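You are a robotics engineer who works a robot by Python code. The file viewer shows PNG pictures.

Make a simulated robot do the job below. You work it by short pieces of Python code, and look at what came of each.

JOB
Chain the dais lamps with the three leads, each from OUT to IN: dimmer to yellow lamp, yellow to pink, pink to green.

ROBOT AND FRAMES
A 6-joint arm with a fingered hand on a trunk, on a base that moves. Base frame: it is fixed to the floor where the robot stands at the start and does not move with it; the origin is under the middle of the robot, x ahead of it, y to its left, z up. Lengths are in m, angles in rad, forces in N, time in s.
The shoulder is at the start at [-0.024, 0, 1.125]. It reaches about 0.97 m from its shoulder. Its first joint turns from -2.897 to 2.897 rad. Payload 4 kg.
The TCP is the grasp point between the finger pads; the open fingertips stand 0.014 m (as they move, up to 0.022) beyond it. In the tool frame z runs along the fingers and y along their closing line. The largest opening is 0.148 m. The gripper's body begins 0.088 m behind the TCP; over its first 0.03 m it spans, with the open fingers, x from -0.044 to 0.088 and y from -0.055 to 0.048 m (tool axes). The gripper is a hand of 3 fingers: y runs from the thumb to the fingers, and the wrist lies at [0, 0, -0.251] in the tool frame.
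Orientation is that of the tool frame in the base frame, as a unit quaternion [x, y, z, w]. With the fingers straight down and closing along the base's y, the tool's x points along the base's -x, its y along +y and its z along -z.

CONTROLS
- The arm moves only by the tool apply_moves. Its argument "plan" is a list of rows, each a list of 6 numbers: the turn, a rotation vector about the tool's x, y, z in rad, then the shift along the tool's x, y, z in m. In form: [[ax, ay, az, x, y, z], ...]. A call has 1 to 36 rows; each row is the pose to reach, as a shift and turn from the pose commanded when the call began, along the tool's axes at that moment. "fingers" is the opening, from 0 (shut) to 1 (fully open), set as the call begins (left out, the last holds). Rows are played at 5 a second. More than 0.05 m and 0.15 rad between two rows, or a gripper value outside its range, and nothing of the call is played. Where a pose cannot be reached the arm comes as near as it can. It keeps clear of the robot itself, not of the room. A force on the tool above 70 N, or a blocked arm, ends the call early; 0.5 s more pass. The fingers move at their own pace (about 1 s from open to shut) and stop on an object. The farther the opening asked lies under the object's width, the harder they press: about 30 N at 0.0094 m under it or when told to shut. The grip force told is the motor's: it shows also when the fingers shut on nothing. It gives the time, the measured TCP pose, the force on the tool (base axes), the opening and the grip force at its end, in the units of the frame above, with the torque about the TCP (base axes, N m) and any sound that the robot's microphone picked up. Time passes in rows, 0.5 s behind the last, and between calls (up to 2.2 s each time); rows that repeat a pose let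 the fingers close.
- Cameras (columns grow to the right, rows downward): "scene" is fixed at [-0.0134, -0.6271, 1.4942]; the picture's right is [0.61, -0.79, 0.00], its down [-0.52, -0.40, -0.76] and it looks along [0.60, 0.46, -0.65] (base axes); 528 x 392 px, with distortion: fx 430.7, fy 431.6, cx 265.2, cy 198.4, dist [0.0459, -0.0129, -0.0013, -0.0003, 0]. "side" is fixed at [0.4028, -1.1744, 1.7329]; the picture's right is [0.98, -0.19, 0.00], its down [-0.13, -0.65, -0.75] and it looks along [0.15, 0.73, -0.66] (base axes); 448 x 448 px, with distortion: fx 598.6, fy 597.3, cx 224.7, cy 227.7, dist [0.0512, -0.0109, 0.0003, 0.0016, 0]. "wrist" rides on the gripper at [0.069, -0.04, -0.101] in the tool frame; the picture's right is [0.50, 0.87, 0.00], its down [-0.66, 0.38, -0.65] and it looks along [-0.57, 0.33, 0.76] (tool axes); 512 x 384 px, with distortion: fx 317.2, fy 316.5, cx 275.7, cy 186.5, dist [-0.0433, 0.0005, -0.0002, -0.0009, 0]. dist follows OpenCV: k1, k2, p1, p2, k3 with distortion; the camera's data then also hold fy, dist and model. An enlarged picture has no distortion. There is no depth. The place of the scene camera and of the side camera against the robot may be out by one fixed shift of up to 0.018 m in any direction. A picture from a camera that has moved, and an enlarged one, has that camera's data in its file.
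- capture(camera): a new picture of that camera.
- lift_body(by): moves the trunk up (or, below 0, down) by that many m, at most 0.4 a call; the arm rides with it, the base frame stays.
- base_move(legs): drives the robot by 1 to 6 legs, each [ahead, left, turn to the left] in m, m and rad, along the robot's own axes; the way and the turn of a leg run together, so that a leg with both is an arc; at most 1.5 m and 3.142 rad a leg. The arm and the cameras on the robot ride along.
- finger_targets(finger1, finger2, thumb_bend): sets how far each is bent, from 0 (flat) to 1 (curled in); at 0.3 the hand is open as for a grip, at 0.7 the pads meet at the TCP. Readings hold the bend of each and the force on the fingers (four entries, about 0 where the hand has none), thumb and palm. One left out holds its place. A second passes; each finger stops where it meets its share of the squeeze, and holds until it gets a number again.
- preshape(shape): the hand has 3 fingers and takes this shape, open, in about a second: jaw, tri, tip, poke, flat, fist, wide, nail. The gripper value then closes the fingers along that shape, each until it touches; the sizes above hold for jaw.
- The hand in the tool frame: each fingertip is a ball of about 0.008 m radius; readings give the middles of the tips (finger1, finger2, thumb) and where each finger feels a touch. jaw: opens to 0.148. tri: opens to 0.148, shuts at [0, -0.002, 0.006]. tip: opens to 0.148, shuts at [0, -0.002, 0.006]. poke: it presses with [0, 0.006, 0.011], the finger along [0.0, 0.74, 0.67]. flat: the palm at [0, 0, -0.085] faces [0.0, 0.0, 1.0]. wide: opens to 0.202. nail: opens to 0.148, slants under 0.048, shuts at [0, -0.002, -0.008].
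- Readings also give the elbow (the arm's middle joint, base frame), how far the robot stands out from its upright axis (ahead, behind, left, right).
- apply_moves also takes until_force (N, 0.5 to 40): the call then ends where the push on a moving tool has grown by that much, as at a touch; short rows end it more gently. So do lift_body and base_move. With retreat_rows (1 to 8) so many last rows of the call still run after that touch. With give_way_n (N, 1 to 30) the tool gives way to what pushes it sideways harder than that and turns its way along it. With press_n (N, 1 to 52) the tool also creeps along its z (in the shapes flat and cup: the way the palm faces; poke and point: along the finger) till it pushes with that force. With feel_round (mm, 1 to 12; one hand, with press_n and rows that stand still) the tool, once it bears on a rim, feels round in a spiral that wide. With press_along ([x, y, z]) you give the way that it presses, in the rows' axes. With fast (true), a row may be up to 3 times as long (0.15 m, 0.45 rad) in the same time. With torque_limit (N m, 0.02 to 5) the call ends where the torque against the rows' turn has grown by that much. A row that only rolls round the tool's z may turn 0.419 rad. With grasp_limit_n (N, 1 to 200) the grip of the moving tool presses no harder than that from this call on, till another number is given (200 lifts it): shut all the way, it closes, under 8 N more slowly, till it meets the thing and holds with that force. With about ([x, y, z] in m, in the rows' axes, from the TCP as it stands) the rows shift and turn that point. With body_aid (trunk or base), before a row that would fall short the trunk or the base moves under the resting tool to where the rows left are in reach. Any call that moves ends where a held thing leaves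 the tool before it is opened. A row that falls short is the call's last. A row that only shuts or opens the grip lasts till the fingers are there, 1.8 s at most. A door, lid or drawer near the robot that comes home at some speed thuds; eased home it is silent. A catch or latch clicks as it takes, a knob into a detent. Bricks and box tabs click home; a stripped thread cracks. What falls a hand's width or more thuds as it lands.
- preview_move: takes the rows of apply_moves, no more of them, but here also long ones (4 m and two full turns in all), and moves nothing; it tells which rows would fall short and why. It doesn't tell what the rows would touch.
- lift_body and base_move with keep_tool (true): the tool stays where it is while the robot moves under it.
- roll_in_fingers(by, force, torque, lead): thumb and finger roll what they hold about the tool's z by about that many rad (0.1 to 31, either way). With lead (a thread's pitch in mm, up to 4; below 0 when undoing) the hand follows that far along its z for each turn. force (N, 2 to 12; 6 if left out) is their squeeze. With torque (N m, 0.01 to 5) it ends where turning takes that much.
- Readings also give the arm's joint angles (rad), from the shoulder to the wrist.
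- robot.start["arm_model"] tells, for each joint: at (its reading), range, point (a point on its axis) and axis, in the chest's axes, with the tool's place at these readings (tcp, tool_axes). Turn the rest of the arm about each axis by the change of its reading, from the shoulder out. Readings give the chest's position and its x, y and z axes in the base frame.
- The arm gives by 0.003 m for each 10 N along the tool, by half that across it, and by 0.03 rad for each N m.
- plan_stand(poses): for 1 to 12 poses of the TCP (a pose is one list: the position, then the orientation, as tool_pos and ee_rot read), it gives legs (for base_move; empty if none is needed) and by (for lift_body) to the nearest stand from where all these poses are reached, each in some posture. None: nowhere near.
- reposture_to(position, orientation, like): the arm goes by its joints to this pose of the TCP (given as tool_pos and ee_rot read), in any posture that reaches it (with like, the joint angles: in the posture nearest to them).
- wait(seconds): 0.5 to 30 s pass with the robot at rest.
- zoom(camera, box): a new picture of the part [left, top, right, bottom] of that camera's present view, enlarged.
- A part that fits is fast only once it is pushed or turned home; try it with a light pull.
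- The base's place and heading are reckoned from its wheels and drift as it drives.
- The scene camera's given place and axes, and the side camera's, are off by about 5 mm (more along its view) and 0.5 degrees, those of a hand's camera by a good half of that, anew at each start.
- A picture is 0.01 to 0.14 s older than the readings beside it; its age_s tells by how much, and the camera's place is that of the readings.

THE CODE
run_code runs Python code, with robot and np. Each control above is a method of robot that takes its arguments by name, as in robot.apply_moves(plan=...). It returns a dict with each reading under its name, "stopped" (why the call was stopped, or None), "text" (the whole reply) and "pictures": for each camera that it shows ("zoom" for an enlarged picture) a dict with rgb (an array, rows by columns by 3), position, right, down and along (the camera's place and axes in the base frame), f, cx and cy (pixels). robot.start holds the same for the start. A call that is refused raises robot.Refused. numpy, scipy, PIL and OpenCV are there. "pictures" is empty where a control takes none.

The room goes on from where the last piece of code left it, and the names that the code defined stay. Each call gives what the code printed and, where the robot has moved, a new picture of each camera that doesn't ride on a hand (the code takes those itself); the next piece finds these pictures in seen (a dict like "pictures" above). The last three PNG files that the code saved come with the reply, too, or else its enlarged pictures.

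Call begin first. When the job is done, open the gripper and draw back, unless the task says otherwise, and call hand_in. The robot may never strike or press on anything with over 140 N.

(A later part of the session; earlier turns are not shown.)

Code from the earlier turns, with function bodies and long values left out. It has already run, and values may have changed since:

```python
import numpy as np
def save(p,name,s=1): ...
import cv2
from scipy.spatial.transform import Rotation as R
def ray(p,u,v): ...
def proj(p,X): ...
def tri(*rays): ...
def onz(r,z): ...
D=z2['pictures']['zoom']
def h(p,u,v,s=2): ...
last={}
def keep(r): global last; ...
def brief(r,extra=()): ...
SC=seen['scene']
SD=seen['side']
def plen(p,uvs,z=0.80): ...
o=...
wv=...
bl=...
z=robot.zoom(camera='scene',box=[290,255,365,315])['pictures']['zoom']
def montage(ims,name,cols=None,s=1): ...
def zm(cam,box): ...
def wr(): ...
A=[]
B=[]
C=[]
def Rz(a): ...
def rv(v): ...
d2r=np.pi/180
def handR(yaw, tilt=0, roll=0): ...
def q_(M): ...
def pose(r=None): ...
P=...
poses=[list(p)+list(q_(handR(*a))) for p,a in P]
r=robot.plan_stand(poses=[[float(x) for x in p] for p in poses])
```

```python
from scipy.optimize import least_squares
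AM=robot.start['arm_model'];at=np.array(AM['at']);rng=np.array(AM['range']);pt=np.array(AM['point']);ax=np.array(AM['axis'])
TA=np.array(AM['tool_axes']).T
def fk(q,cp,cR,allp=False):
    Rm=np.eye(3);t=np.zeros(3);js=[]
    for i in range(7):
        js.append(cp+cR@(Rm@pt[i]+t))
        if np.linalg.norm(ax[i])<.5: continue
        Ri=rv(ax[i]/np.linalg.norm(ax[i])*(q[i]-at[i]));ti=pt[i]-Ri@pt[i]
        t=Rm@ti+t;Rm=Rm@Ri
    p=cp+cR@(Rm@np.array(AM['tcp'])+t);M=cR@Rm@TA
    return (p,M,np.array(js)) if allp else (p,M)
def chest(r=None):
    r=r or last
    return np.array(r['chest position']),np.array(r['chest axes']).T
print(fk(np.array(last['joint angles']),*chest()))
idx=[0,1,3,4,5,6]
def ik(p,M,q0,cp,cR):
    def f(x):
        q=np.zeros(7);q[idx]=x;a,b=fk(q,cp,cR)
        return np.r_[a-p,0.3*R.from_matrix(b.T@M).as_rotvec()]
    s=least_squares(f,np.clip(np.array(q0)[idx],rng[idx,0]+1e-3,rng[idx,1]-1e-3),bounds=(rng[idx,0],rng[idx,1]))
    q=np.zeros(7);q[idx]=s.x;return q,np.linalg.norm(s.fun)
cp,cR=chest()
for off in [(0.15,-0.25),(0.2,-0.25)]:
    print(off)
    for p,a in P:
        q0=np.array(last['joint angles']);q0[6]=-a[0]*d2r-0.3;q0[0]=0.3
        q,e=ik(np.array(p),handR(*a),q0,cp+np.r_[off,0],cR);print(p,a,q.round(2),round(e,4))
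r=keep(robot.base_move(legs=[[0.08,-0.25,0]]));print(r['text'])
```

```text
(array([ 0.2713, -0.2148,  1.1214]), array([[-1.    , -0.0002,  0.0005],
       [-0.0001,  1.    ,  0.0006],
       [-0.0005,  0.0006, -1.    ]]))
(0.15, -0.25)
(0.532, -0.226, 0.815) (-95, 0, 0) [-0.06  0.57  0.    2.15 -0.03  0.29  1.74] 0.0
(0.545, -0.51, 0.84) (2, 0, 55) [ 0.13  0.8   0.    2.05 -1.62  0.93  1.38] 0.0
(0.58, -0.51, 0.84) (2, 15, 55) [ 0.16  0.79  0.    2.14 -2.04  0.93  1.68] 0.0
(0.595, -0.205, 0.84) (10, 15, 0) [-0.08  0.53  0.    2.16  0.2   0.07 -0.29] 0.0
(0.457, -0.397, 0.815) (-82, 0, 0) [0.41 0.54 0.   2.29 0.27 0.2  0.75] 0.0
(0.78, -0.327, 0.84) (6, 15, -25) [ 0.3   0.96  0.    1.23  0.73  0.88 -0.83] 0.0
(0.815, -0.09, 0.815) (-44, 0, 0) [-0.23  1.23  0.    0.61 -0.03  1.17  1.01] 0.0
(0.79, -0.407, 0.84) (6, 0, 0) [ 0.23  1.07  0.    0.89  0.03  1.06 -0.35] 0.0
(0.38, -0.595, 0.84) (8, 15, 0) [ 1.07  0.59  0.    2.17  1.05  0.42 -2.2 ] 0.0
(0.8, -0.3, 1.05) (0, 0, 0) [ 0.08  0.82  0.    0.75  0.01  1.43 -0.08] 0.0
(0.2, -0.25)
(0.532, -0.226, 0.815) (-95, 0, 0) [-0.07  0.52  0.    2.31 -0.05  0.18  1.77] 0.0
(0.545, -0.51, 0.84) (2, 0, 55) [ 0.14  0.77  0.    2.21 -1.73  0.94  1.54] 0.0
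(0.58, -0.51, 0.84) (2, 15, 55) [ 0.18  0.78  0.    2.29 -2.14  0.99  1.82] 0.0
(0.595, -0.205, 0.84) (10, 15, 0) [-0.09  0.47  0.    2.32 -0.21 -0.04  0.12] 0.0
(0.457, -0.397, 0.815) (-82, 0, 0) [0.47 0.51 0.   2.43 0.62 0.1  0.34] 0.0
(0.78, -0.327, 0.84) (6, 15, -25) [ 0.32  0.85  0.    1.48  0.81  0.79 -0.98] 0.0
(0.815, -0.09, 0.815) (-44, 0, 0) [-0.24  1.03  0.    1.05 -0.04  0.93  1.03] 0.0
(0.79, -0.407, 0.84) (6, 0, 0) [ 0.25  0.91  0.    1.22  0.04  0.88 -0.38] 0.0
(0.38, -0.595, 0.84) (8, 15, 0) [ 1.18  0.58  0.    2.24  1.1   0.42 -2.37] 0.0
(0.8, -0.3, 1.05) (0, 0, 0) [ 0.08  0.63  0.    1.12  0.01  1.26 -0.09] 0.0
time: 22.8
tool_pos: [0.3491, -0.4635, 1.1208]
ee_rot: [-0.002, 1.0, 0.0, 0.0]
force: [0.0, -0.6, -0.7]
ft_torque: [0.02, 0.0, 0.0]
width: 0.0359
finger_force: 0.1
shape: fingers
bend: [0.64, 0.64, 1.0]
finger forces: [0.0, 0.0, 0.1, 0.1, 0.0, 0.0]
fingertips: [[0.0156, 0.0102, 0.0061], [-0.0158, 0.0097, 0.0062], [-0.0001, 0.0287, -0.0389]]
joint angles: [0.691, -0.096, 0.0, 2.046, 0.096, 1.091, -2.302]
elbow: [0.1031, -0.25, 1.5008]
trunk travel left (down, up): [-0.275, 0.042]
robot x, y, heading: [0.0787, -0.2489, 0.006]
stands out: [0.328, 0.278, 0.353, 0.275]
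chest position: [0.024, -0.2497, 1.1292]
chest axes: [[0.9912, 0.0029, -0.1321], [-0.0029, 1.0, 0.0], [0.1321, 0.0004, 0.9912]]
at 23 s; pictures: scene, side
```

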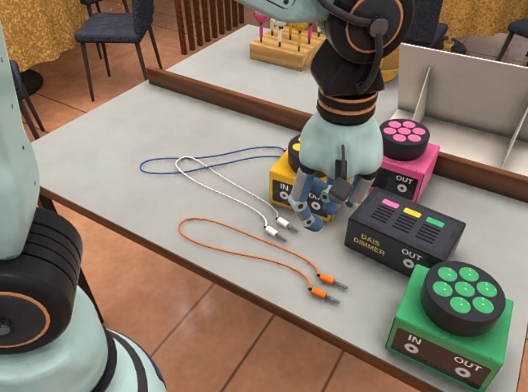

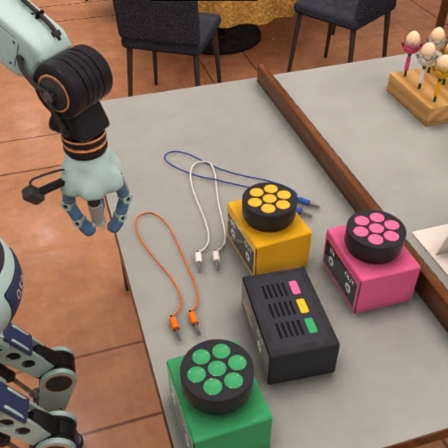

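```python
SD=seen['side']
print('torso front',onz(ray(SD,22,275),0.85),'knee',onz(ray(SD,76,378),0.45))
CMD=[*pose()]
def rows_to(targets,step=0.04,astep=0.12,start=None):
    p0,M0=start or CMD
    out=[];pa,Ma=p0,M0
    for p,M in targets:
        p=np.array(p,float)
        w_=R.from_matrix(Ma.T@M).as_rotvec()
        n=int(max(1,np.ceil(np.linalg.norm(p-pa)/step-1e-9),np.ceil(np.linalg.norm(w_)/astep-1e-9)))
        for k in range(1,n+1):
            out.append((pa+(p-pa)*k/n,Ma@rv(w_*k/n)))
        pa,Ma=p,M
    return out
def rel(ps,start=None):
    p0,M0=start or CMD
    return [[float(x) for x in np.r_[R.from_matrix(M0.T@M).as_rotvec(),M0.T@(p-p0)]] for p,M in ps]
def play(ps,hold=0,quiet=False,**kw):
    ps=list(ps)+[ps[-1]]*hold
    while ps:
        n=min(len(ps),36)
        # keep the turn of one call under 2.6 rad
        for k in range(n):
            if R.from_matrix(CMD[1].T@ps[k][1]).magnitude()>2.6: n=k;break
        ch,ps=ps[:n],ps[n:]
        r=keep(robot.apply_moves(plan=rel(ch),**kw))
        p,M=pose()
        if r['stopped'] or np.linalg.norm(p-ch[-1][0])>0.008:
            CMD[:]=[p,M];print('STOP/short:',r['stopped'],'miss',p-ch[-1][0]);print(r['text'].split('\n')[0]);break
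        CMD[:]=[ch[-1][0].copy(),ch[-1][1].copy()]
    if not quiet: brief(r,['joint angles'])
    return r
def go(p,M,step=0.04,astep=0.12,hold=0,**kw): return play(rows_to([(p,M)],step,astep),hold=hold,**kw)
def chk(targets,**k):
    q=np.array(last['joint angles']);cp,cR=chest();worst=0;jump=0;mn=9
    for p,M in rows_to(targets,**k):
        q2,e=ik(p,M,q,cp,cR);worst=max(worst,e);jump=max(jump,np.abs(q2-q).max());q=q2;mn=min(mn,abs(q[5]))
    print('chk err %.4f jump %.2f min|j6| %.2f'%(worst,jump,mn),q.round(2));return worst,jump
keep(robot.preshape(shape='wide'))
T=[(np.array([0.50,-0.36,1.03]),handR(60))]
chk(T);r=go(*T[0],hold=2)
w1=wr();save(w1,'a.png',2)
print(CMD[0],R.from_matrix(CMD[1].T@pose()[1]).as_rotvec())
```

```text
torso front [ 0.1637 -0.2617  0.85  ] knee [ 0.2073 -0.2425  0.45  ]
chk err 0.0000 jump 0.18 min|j6| 0.91 [ 0.26  0.22  0.    1.89  0.04  0.91 -1.33]
t 25.6 pos [0.4998, -0.3588, 1.0308] q [0.26, 0.966, 0.0, 0.0] F [0.4, -0.2, -0.3] T [0.0, -0.05, -0.02] w 0.2021 ff 0.0 stop None
   joint angles [0.257, 0.223, 0.0, 1.88, 0.04, 0.911, -1.319]
[ 0.5  -0.36  1.03] [0.     0.     0.0022]
at 26 s; pictures: scene, side, a.png
```

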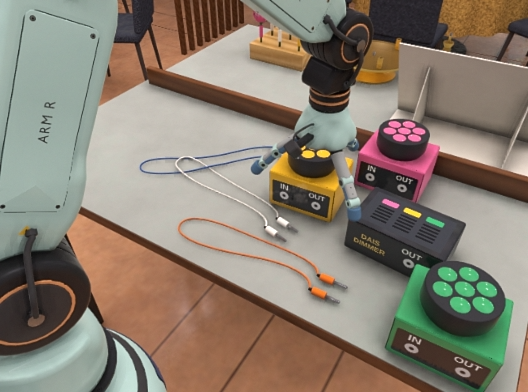

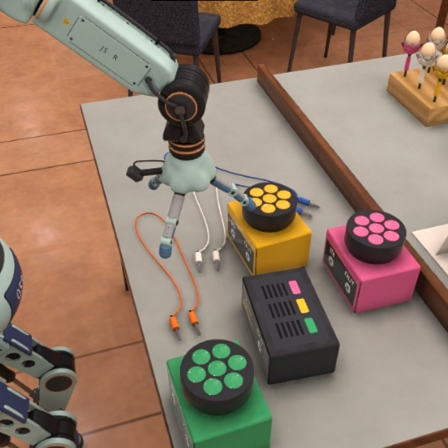

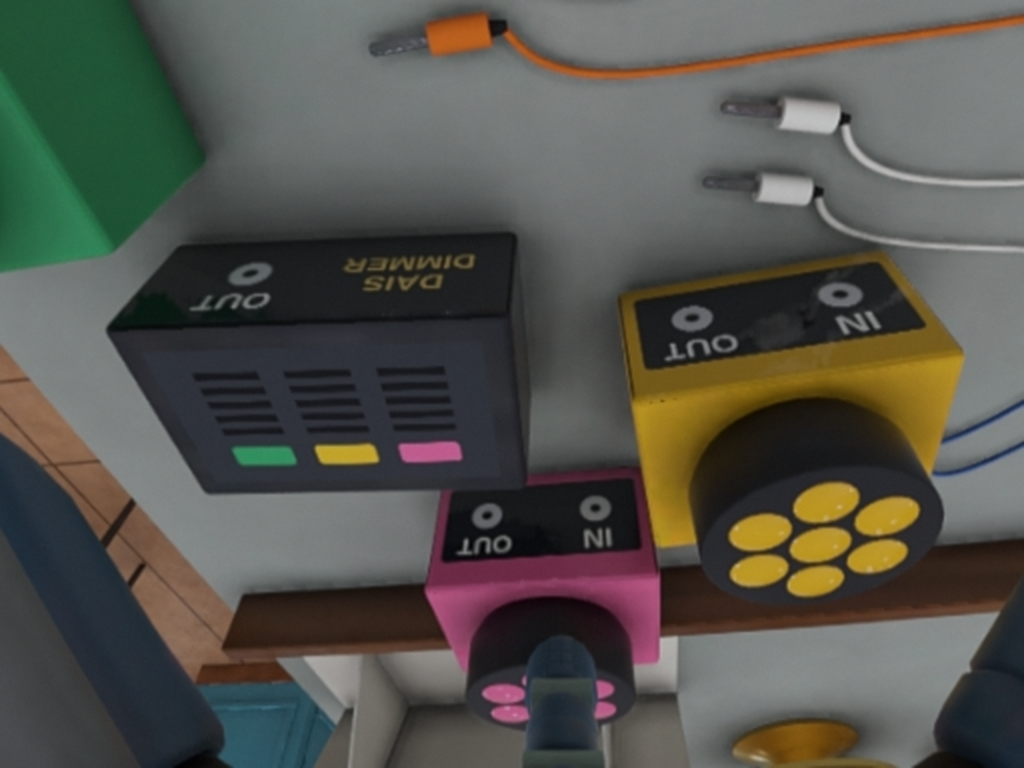

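```python
SIZE={'wrist':(512,384),'scene':(528,392),'side':(448,448)}
def zat(cam,full,X=None,uv=None,k=6):
    Wd,H=SIZE[cam]
    u,v=proj(full,X)[0] if uv is None else uv
    bw,bh=Wd/k,H/k
    l=np.clip(u-bw/2,0,Wd-bw);t=np.clip(v-bh/2,0,H-bh)
    return zm(cam,[l,t,l+bw,t+bh])
SOCK={'yIN':np.array([0.6169,-0.1989,0.8405]),'yOUT':np.array([0.631,-0.2782,0.8417]),'pIN':np.array([0.803,-0.325,0.841]),'pOUT':np.array([0.812,-0.404,0.841]),'dOUT':np.array([0.6016,-0.512,0.84])}
Z={k:zat('wrist',w1,X) for k,X in SOCK.items()}
Z['plug']=zat('wrist',w1,uv=(392,57))
montage(list(Z.values()),'a.png',3)
print({k:v for k,v in Z['yIN'].items() if k!='rgb'})
print({k:v for k,v in w1.items() if k!='rgb'})
for k in SOCK: print(k,proj(Z[k],SOCK[k]))
```

```text
{'position': array([ 0.4219, -0.3591,  1.133 ]), 'right': array([ 0.0033,  1.    , -0.0004]), 'down': array([ 0.7575, -0.0022,  0.6528]), 'along': array([ 0.6528, -0.0025, -0.7576]), 'f': 1836.2, 'cx': -595.0, 'cy': 423.1, 'age_s': 0.039}
{'position': array([ 0.4219, -0.3591,  1.133 ]), 'right': array([ 0.0033,  1.    , -0.0004]), 'down': array([ 0.7575, -0.0022,  0.6528]), 'along': array([ 0.6528, -0.0025, -0.7576]), 'f': 317.2, 'cx': 275.7, 'cy': 186.5, 'fy': 316.5, 'dist': array([-0.0433,  0.0005, -0.0002, -0.0009,  0.    ]), 'model': 'radial', 'age_s': 0.039}
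yIN [[253.0952 193.4578]]
yOUT [[254.4089 192.5246]]
pIN [[255.1288 191.0245]]
pOUT [[256.7776 190.9531]]
dOUT [[259.0238 193.3639]]
at 26 s; pictures: a.png
```

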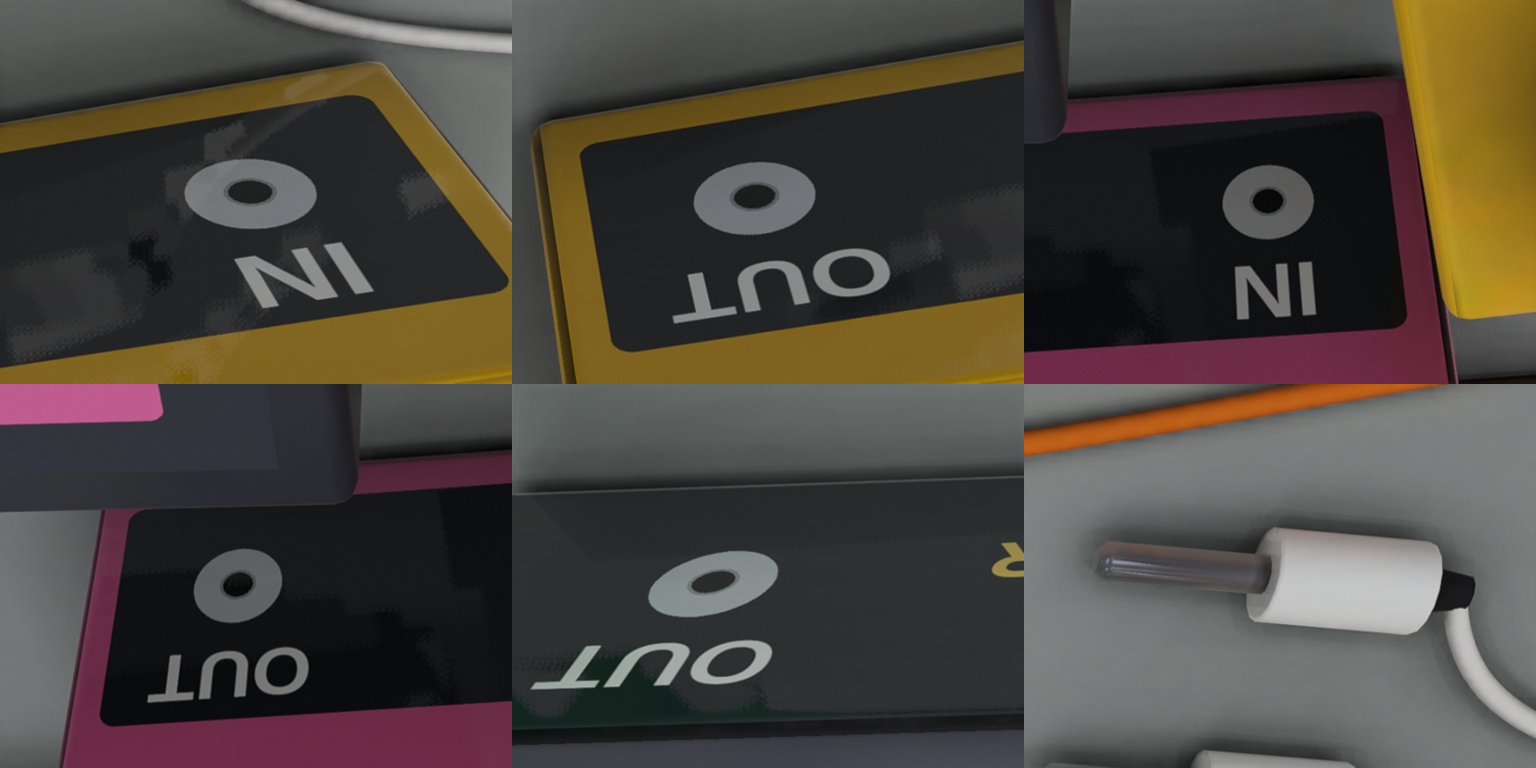

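```python
def find_sock(p,X,maxd=130):
    g=cv2.GaussianBlur(p['rgb'].astype(np.float32).min(2),(0,0),0.8)
    u0,v0=proj(p,X)[0];best=None
    dist=np.linalg.norm(X-p['position']);rp=0.012*p['f']/dist
    H,Wd=g.shape;yy,xx=np.mgrid[:H,:Wd];loc=g[(xx-u0)**2+(yy-v0)**2<(1.6*rp)**2]
    if loc.size<50: return None
    for fr in (0.5,0.4,0.6,0.3):
        th=np.percentile(loc,10)*(1-fr)+np.percentile(loc,95)*fr
        cs,hi=cv2.findContours((g>th).astype(np.uint8),cv2.RETR_CCOMP,cv2.CHAIN_APPROX_NONE)
        for i,c in enumerate(cs):
            par=hi[0][i][3]
            if par<0 or len(c)<12 or len(cs[par])<30: continue
            e=cv2.fitEllipse(c);E=cv2.fitEllipse(cs[par])
            ratio=max(e[1])/max(E[1]);ar=cv2.contourArea(cs[par])/(np.pi/4*E[1][0]*E[1][1])
            if not(0.25<ratio<0.48 and 0.96<ar<1.04 and 0.75<max(E[1])/2/rp<1.35): continue
            if np.hypot(e[0][0]-E[0][0],e[0][1]-E[0][1])>0.08*rp: continue
            d=np.hypot(e[0][0]-u0,e[0][1]-v0)
            if d<maxd and(best is None or d<best[0]): best=(d,np.array(e[0]),max(E[1])*dist/p['f'])
        if best: return best[1]
    return None
SOCK['gIN']=np.array([0.434,-0.59,0.84]);SOCK['gOUT']=np.array([0.444,-0.67,0.84])
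OBS=[];VIEWS=[]
def survey(cam,names=None):
    full=robot.capture(camera=cam)['pictures'][cam];VIEWS.append((cam,full,pose()));got=[]
    for k in names or SOCK:
        X=SOCK[k]
        if (X-full['position'])@full['along']<0.05: continue
        u,v=proj(full,X)[0];Wd,H=SIZE[cam]
        if not(8<u<Wd-8 and 8<v<H-8): continue
        z=zat(cam,full,X);c=find_sock(z,X)
        if c is not None: OBS.append((cam,len(VIEWS)-1,k,{a:b for a,b in z.items() if a!='rgb'},c));got.append(k)
    print(cam,got);return full
survey('wrist');survey('scene');survey('side')
ims=[]
for p,a in [((0.52,-0.20,1.03),(35,0,0)),((0.46,-0.40,0.97),(75,10,0)),((0.50,-0.56,1.04),(90,0,0)),((0.62,-0.36,1.02),(55,0,0))]:
    T=[(np.array(p),handR(*a))]
    e,j=chk(T)
    if e<1e-3 and j<0.5:
        go(*T[0],hold=3);ims.append(survey('wrist'))
survey('scene');survey('side')
montage(ims,'a.png',2,1.5)
```

```text
wrist ['yIN', 'yOUT', 'pIN', 'pOUT', 'dOUT']
scene ['yIN', 'yOUT', 'pIN', 'pOUT', 'dOUT', 'gIN', 'gOUT']
side ['yIN', 'yOUT', 'pIN', 'pOUT', 'dOUT']
chk err 0.0000 jump 0.17 min|j6| 0.90 [-0.11  0.24  0.    1.85 -0.02  0.92 -0.49]
t 27.3 pos [0.5216, -0.1986, 1.031] q [0.464, 0.886, 0.0, 0.001] F [0.2, -0.2, 0.7] T [0.0, -0.02, -0.01] w 0.2021 ff 0.2 stop None
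   joint angles [-0.11, 0.244, 0.0, 1.845, -0.019, 0.92, -0.485]
wrist ['yIN', 'yOUT', 'pOUT', 'dOUT']
chk err 0.0000 jump 0.27 min|j6| 0.76 [ 0.47  0.29  0.    2.02  0.33  0.78 -2.02]
t 29.3 pos [0.461, -0.3994, 0.9717] q [0.131, 0.987, 0.087, 0.011] F [0.4, -0.3, -0.2] T [-0.02, 0.0, 0.0] w 0.2021 ff 0.1 stop None
   joint angles [0.471, 0.293, 0.0, 2.012, 0.333, 0.782, -2.018]
wrist ['yIN', 'yOUT', 'pIN', 'dOUT']
chk err 0.0000 jump 0.10 min|j6| 0.84 [ 0.64  0.43  0.    1.55  0.09  1.06 -2.25]
t 31.0 pos [0.5012, -0.5596, 1.0421] q [0.0, 1.0, -0.001, 0.002] F [-1.0, -0.4, -0.1] T [0.03, 0.01, 0.02] w 0.2021 ff 0.0 stop None
   joint angles [0.637, 0.428, 0.0, 1.546, 0.091, 1.059, -2.244]
wrist ['yIN', 'yOUT', 'pIN', 'pOUT', 'dOUT']
chk err 0.0000 jump 0.18 min|j6| 1.04 [ 0.2   0.51  0.    1.43  0.03  1.07 -1.17]
t 32.9 pos [0.6184, -0.3601, 1.0211] q [0.299, 0.954, 0.0, 0.002] F [-0.7, 0.0, -0.6] T [0.03, 0.02, -0.02] w 0.2021 ff 0.1 stop None
   joint angles [0.204, 0.508, 0.0, 1.433, 0.031, 1.066, -1.178]
wrist ['yOUT', 'pIN', 'pOUT', 'dOUT']
scene ['yIN', 'yOUT', 'pIN', 'pOUT', 'dOUT', 'gIN', 'gOUT']
side ['yOUT', 'pIN', 'pOUT', 'dOUT', 'gOUT']
at 33 s; pictures: scene, side, a.png
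```

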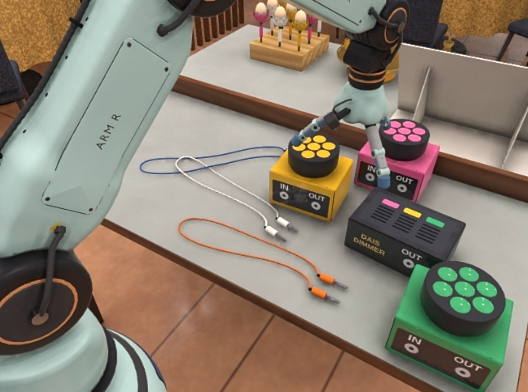

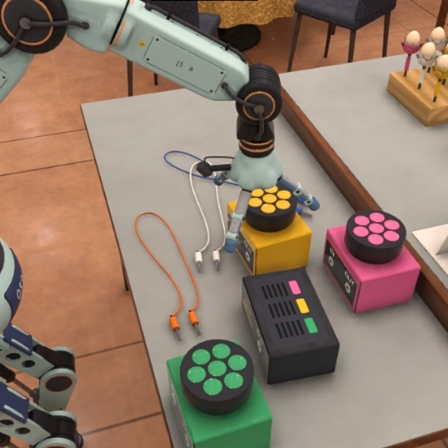

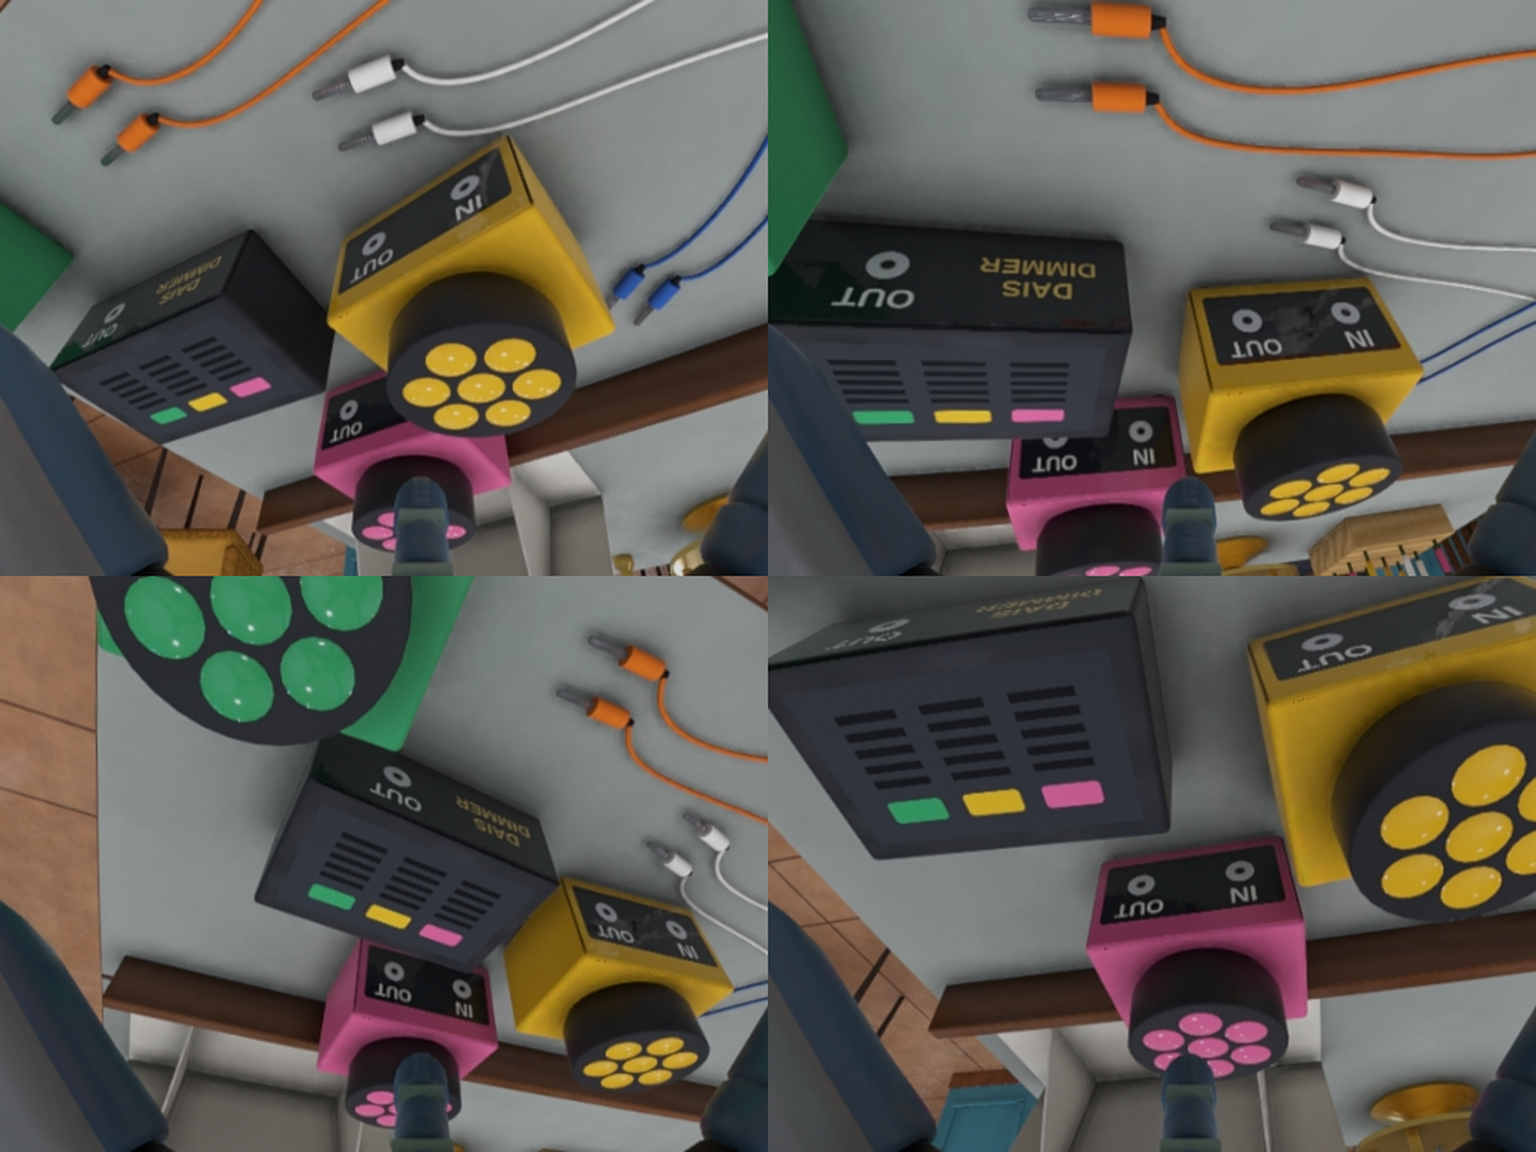

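```python
ims=[]
for p,a in [((0.40,-0.50,1.03),(45,0,0)),((0.34,-0.56,0.99),(40,0,0)),((0.36,-0.62,0.99),(75,0,0))]:
    T=[(np.array(p),handR(*a))]
    e,j=chk(T)
    if e<1e-3 and j<0.5:
        go(*T[0],hold=3);ims.append(survey('wrist'))
montage(ims,'a.png',2,1.5)
CAL={'wrist':np.zeros(6),'scene':np.zeros(6),'side':np.zeros(6)}
def corr(p,cam,c=None):
    c=CAL[cam] if c is None else c
    B=np.stack([p['right'],p['down'],p['along']],1)
    U,_,Vt=np.linalg.svd(B);B=U@Vt
    o=dict(p);o['position']=p['position']+B@c[:3];B=B@rv(c[3:])
    o['right'],o['down'],o['along']=B.T
    return o
def pproj(p,X):
    d=X-p['position'];z=d@p['along']
    return np.array([p['cx']+p['f']*(d@p['right'])/z,p['cy']+p['f']*(d@p['down'])/z]),z
def BA(verbose=True):
    names=list(SOCK);nv=len(VIEWS)
    def un(x): return dict(zip(CAL,x[:18].reshape(3,6))),dict(zip(names,x[18:18+3*len(names)].reshape(-1,3))),x[18+3*len(names):].reshape(nv,6)
    def f(x,raw=False):
        c,Sx,dv=un(x);res=[]
        for cam,vi,k,p,uv in OBS:
            q=corr(p,cam,c[cam]+(dv[vi] if cam=='wrist' else 0));a,z=pproj(q,Sx[k]);res.append((a-uv)*z/p['f']/0.0002)
        if raw: return np.array(res)*0.2
        pri=[c['wrist'][:3]/0.003,c['wrist'][3:]/0.005,c['scene'][:3]/0.012,c['scene'][3:]/0.009,c['side'][:3]/0.012,c['side'][3:]/0.009,dv[:,:3].ravel()/0.0004,dv[:,3:].ravel()/0.001]
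        zs=np.array([Sx[k][2] for k in names]);pri.append((zs-zs.mean())/0.0002)
        return np.r_[np.ravel(res),np.concatenate(pri)]
    x0=np.r_[np.concatenate(list(CAL.values())),np.concatenate([SOCK[k] for k in names]),np.zeros(nv*6)]
    s=least_squares(f,x0,x_scale=0.001,loss='soft_l1');c,Sx,dv=un(s.x)
    CAL.update(c);SOCK.update(Sx);e=f(s.x,True)
    print('rms mm',np.sqrt((e**2).mean()),'max',np.abs(e).max());print(CAL);print(SOCK);print(dv[[i for i,v in enumerate(VIEWS) if v[0]=='wrist']]*1000)
BA()
for a,b in (('yIN','yOUT'),('pIN','pOUT'),('gIN','gOUT')):
    d=SOCK[a]-SOCK[b];print(a,np.linalg.norm(d),np.degrees(np.arctan2(-d[0],d[1])))
```

```text
chk err 0.0000 jump 0.11 min|j6| 0.87 [ 0.66  0.17  0.    2.    0.11  0.87 -1.51]
t 35.1 pos [0.399, -0.5001, 1.0297] q [0.381, 0.925, 0.0, -0.001] F [-0.2, 0.3, 0.6] T [0.04, 0.02, -0.01] w 0.2021 ff 0.0 stop None
   joint angles [0.663, 0.173, 0.0, 1.993, 0.105, 0.876, -1.511]
wrist ['pIN', 'dOUT', 'gIN', 'gOUT']
chk err 0.0000 jump 0.07 min|j6| 0.76 [ 0.86  0.24  0.    2.06  0.15  0.76 -1.66]
t 36.3 pos [0.3394, -0.5595, 0.9905] q [0.423, 0.906, 0.0, -0.001] F [-0.3, 0.3, -0.5] T [-0.02, -0.01, 0.01] w 0.2021 ff 0.1 stop None
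   joint angles [0.859, 0.243, 0.0, 2.054, 0.141, 0.764, -1.651]
wrist ['dOUT', 'gIN', 'gOUT']
chk err 0.0000 jump 0.12 min|j6| 0.77 [ 0.91  0.37  0.    1.85  0.14  0.84 -2.31]
t 38.2 pos [0.36, -0.6185, 0.9907] q [0.129, 0.992, 0.0, 0.0] F [0.3, -0.1, -0.4] T [0.0, 0.02, -0.02] w 0.2021 ff 0.1 stop None
   joint angles [0.911, 0.372, 0.0, 1.85, 0.14, 0.845, -2.307]
wrist ['yOUT', 'gIN', 'gOUT']
rms mm 0.043064145313906184 max 0.11362650668425332
{'wrist': array([-0.0028,  0.0014,  0.0012, -0.0003, -0.0024,  0.0033]), 'scene': array([ 0.0123,  0.0029, -0.0159, -0.0033, -0.0051, -0.004 ]), 'side': array([ 0.004 , -0.0017, -0.0086,  0.005 , -0.0024, -0.0019])}
{'yIN': array([ 0.6137, -0.2068,  0.8476]), 'yOUT': array([ 0.6291, -0.2852,  0.8477]), 'pIN': array([ 0.7992, -0.3325,  0.8476]), 'pOUT': array([ 0.8075, -0.412 ,  0.8477]), 'dOUT': array([ 0.598 , -0.5216,  0.8476]), 'gIN': array([ 0.4299, -0.6007,  0.8476]), 'gOUT': array([ 0.4411, -0.6798,  0.8476])}
[[ 0.2214 -0.4042 -0.1718  0.5637  0.2718  0.4891]
 [ 0.0177 -0.1057  0.0306  0.9    -0.2693  0.4616]
 [-0.3144  0.3501  0.2498 -0.6139 -0.6596 -0.2467]
 [ 0.3162  0.3273 -0.0878 -0.765   1.5928 -0.8005]
 [-0.1233 -0.4825  0.97    0.8156 -0.1323 -0.0321]
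 [-0.4349  0.742  -0.132  -1.0168 -0.9929 -0.2832]
 [ 0.3791  0.0167 -0.0777 -0.133   0.8107  0.1955]
 [-0.1165 -0.1867 -0.1581  0.1737 -0.1811  0.2361]]
yIN 0.07994209549283729 11.091647604399789
pIN 0.07993722662649912 6.0088120673236345
gIN 0.07983457800929342 8.099412354191886
at 38 s; pictures: scene, side, a.png
```

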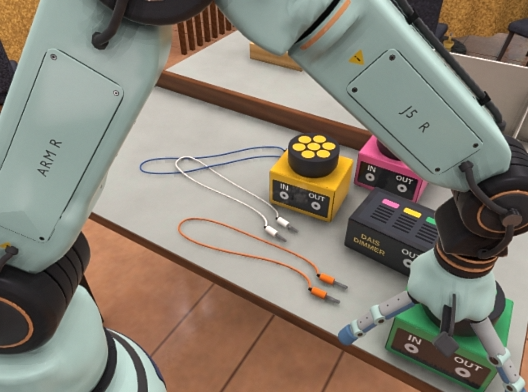

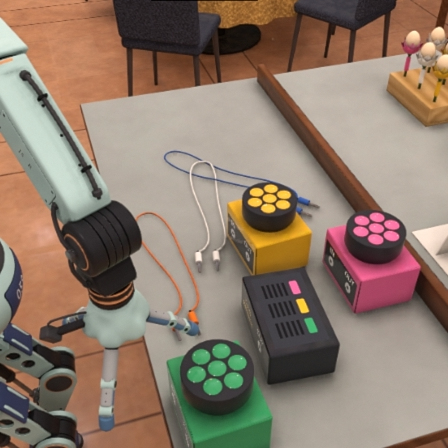

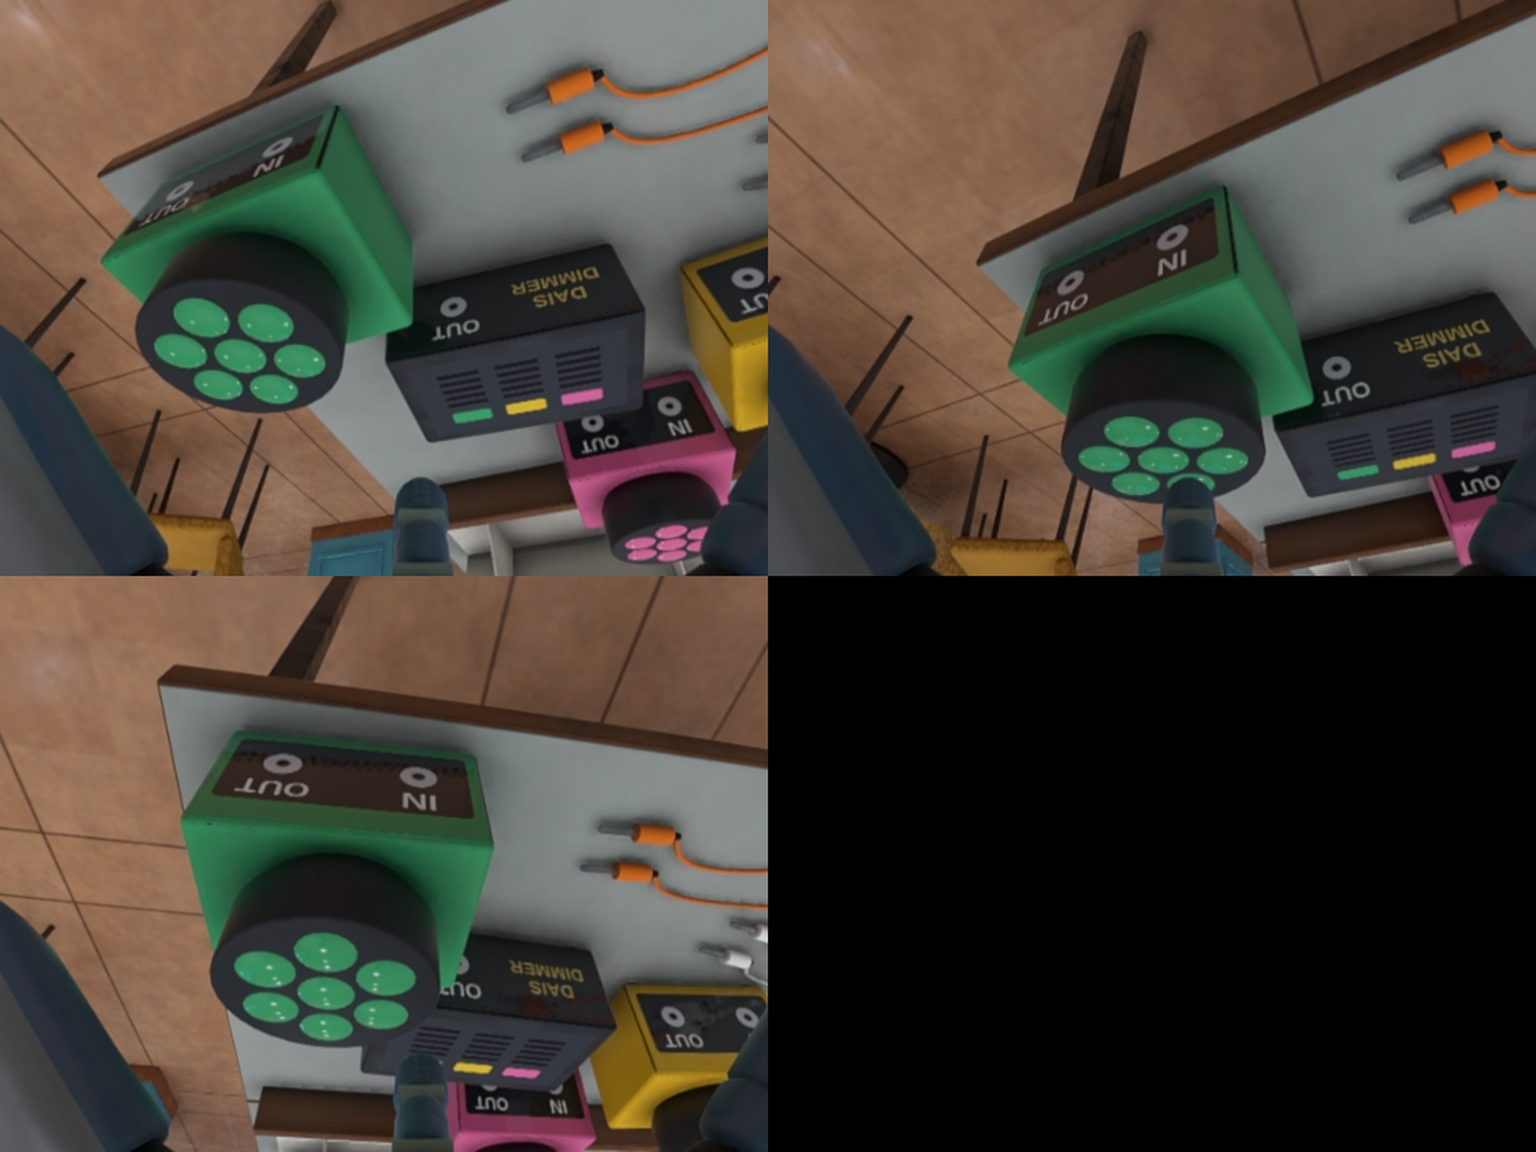

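```python
T=[(np.array([0.42,-0.35,1.12]),handR(20)),(np.array([0.42,-0.02,1.10]),handR(-20))]
chk(T);play(rows_to(T),hold=2)
ZT=0.8076
BOX={'y':dict(f=(SOCK['yIN']+SOCK['yOUT'])/2,yaw=11.09,L=0.13,W=0.16,H=0.10,head=True),
'p':dict(f=(SOCK['pIN']+SOCK['pOUT'])/2,yaw=6.0,L=0.13,W=0.16,H=0.10,head=True),
'g':dict(f=(SOCK['gIN']+SOCK['gOUT'])/2,yaw=8.1,L=0.13,W=0.16,H=0.10,head=True),
'd':dict(f=SOCK['dOUT']+Rz(2*d2r)@[0,0.04,0],yaw=2.0,L=0.13,W=0.20,H=0.08,head=False)}
def bpt(b,l): return np.r_[b['f'][:2],ZT]+Rz(b['yaw']*d2r)@np.array(l)
def line(im,p,A,B,col,s):
    uv=(proj(p,np.linspace(A,B,2))+.5)*s-.5
    cv2.line(im,tuple((uv[0]*16).astype(int).tolist()),tuple((uv[1]*16).astype(int).tolist()),col,1,cv2.LINE_AA,4)
def overlay(p,cam,s=2):
    q=corr(p,cam);im=cv2.resize(p['rgb'],None,fx=s,fy=s,interpolation=cv2.INTER_CUBIC)
    for b in BOX.values():
        c=[[0,-b['W']/2],[b['L'],-b['W']/2],[b['L'],b['W']/2],[0,b['W']/2]]
        for i in range(4):
            for z in (0,b['H']): line(im,q,bpt(b,c[i]+[z]),bpt(b,c[(i+1)%4]+[z]),(0,255,255),s)
            line(im,q,bpt(b,c[i]+[0]),bpt(b,c[i]+[b['H']]),(0,255,255),s)
        if b['head']:
            t=np.linspace(0,2*np.pi,25)
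            for z in (0.1,0.15):
                cs=[bpt(b,[0.065+0.055*np.cos(a),0.055*np.sin(a),z]) for a in t]
                for i in range(24): line(im,q,cs[i],cs[i+1],(255,0,0),s)
    return im
a=zm('scene',[260,110,470,290]);b=zm('side',[200,170,430,400])
save(overlay(a,'scene',2.5),'a.png');save(overlay(b,'side',2.5),'b.png')
```

```text
chk err 0.0000 jump 0.22 min|j6| 0.85 [-0.6   0.09  0.    1.88 -0.09  1.07  0.99]
t 42.5 pos [0.4166, -0.0211, 1.102] q [0.82, 0.573, -0.001, 0.0] F [0.2, -0.2, 0.4] T [0.01, -0.01, 0.01] w 0.2021 ff 0.1 stop None
   joint angles [-0.602, 0.08, 0.0, 1.881, -0.087, 1.073, 0.995]
at 42 s; pictures: scene, side, a.png, b.png
```

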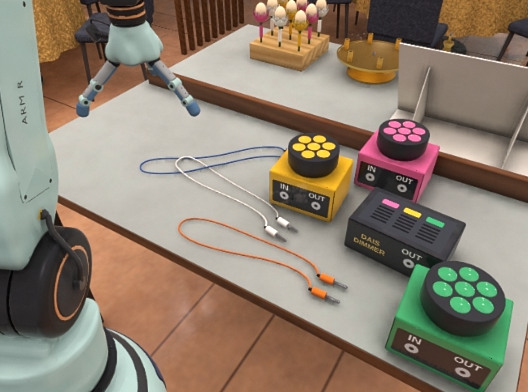

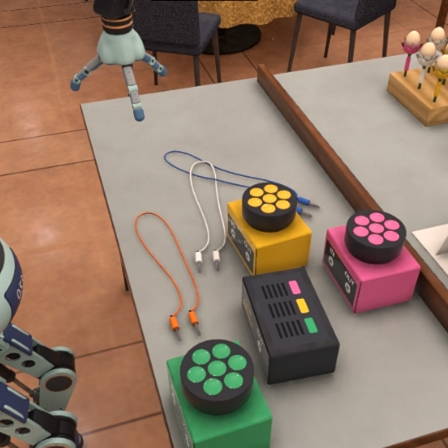

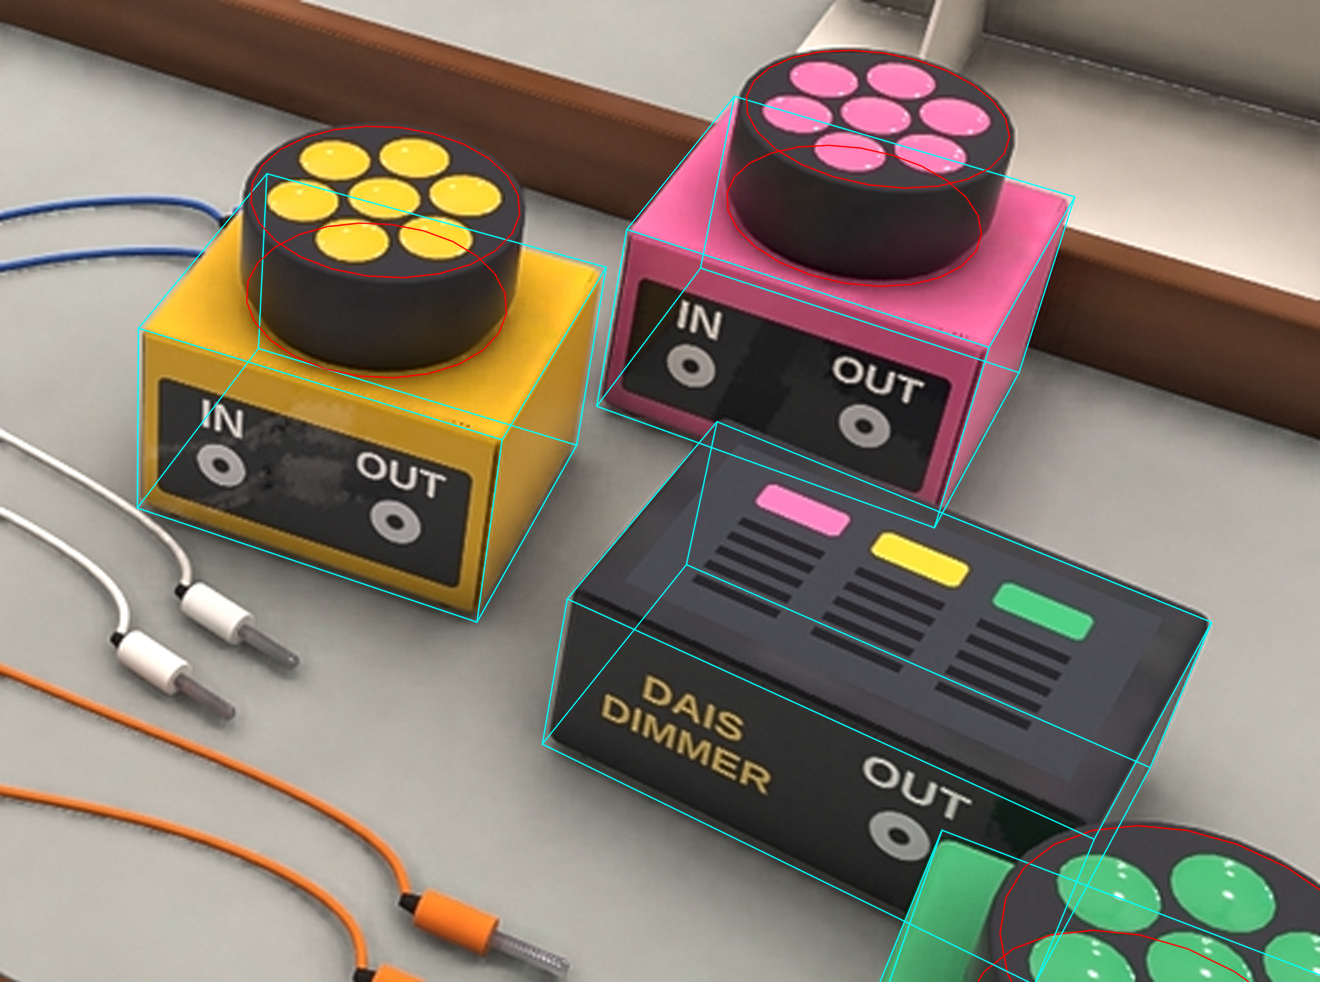

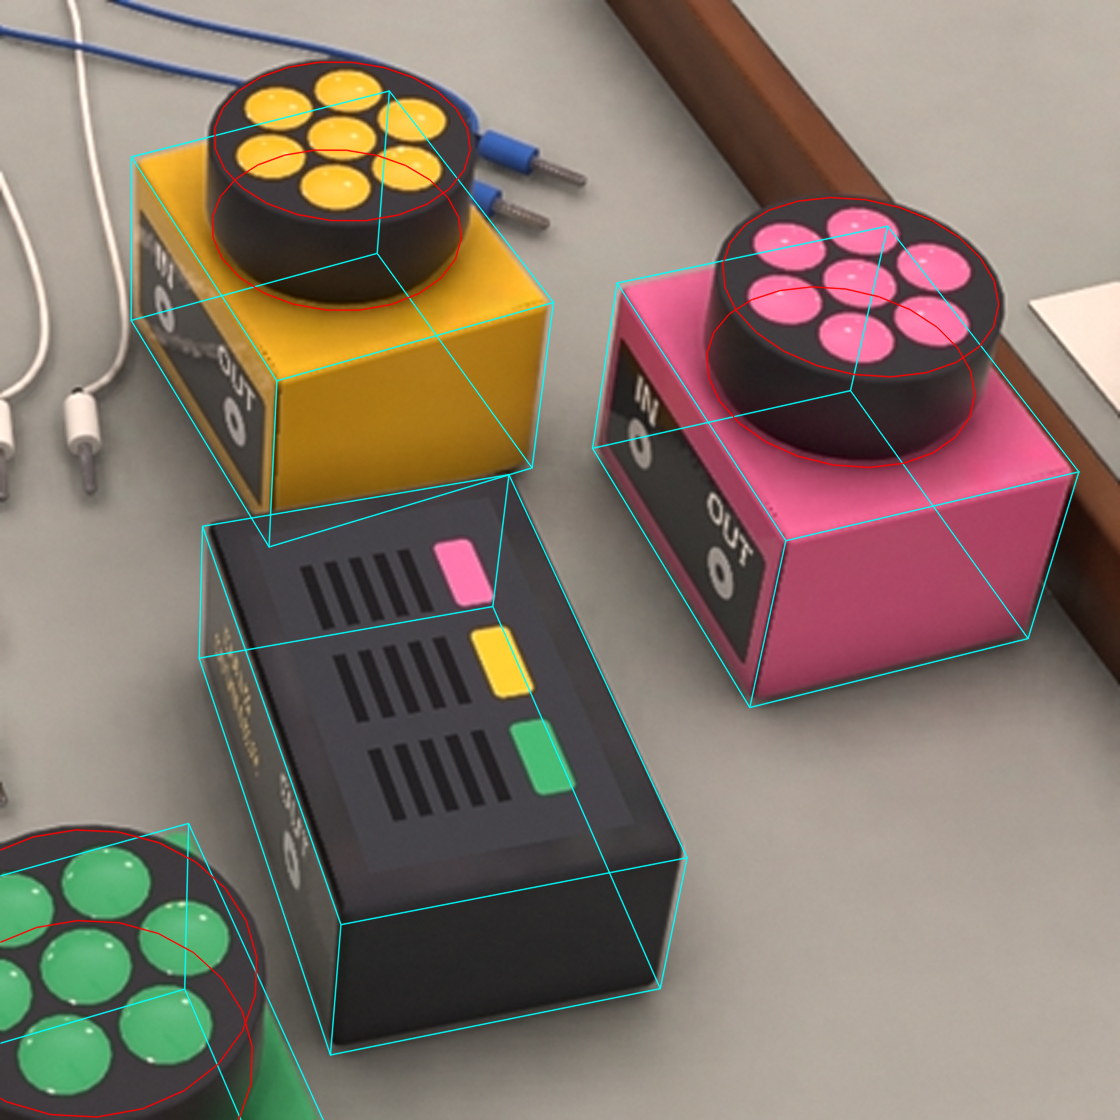

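```python
def toolcam(p,pz=None):
    P_,M=pz or pose();q=corr(p,'wrist');o=dict(q)
    o['position']=M.T@(q['position']-P_)
    for k in('right','down','along'): o[k]=M.T@q[k]
    return o
wc=toolcam(C[0],(np.array([0.2707,-0.2141,1.1216]),R.from_quat([0,1,0,0]).as_matrix()))
print(wc['position'],wc['along'])
def onplane(r,n,d):
    o,v=r;return o+v*(d-o@n)/(v@n)
for name,uvs in {'0.64':[(116,173),(214,148)],'0.82':[(180,192),(269,179)],'0.92':[(196,201),(294,206)],'1.0':[(212,210),(316,235)]}.items():
    print(name,[onplane(ray(wc,*uv),np.array([1,0,0]),0.009) for uv in uvs])
n1=np.array([0.5,-0.866,0]);u1=np.array([0.866,0.5,0])
for uv in [(446,174),(365,132)]:
    X=onplane(ray(wc,*uv),n1,0.009);print('f1',X@u1,X[2])
SC=robot.capture(camera='scene')['pictures']['scene'];SD=robot.capture(camera='side')['pictures']['side']
a=zat('scene',corr(SC,'scene'),[0.55,-0.245,0.817]);b=zat('side',corr(SD,'side'),[0.55,-0.245,0.817])
c=zat('scene',corr(SC,'scene'),[0.70,-0.48,0.888],k=4.5);d=zat('side',corr(SD,'side'),[0.70,-0.48,0.888],k=5)
montage([a,b],'a.png',2,1.5)
def cent(p,test):
    hsv=cv2.cvtColor(p['rgb'],cv2.COLOR_RGB2HSV).astype(int);m=test(hsv).astype(np.uint8)
    n,l,st,ce=cv2.connectedComponentsWithStats(m);H,Wd=m.shape
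    ok=[i for i in range(1,n) if st[i,0]>0 and st[i,1]>0 and st[i,0]+st[i,2]<Wd and st[i,1]+st[i,3]<H]
    i=max(ok,key=lambda i:st[i,4]);return ce[i]
tabs=[]
for t in (lambda x:(x[...,0]>150)&(x[...,1]>70)&(x[...,2]>150),lambda x:(x[...,0]>55)&(x[...,0]<90)&(x[...,1]>80)&(x[...,2]>130)):
    X,e=tri(ray(corr(c,'scene'),*cent(c,t)),ray(corr(d,'side'),*cent(d,t)));print(X,e);tabs.append(X)
dd=tabs[0]-tabs[1];print('dimmer yaw',np.degrees(np.arctan2(-dd[0],dd[1])))
```

```text
[ 0.0649 -0.0397 -0.1025] [-0.5672  0.3276  0.7557]
0.64 [array([ 0.009 , -0.0489, -0.0471]), array([ 0.009 , -0.0289, -0.0225])]
0.82 [array([ 0.009 , -0.0342, -0.0454]), array([ 0.009 , -0.0099, -0.0258])]
0.92 [array([ 0.009 , -0.03  , -0.0463]), array([ 0.009 , -0.001 , -0.0334])]
1.0 [array([ 0.009 , -0.0256, -0.0473]), array([ 0.009 ,  0.0061, -0.0419])]
f1 0.047644103945190266 -0.04696153164928695
f1 0.03471709670083458 -0.018150205371527908
[ 0.688  -0.4313  0.8929] [0. 0.]
[ 0.6909 -0.5266  0.8929] [0. 0.]
dimmer yaw 1.733961007137749
at 42 s; pictures: a.png
```

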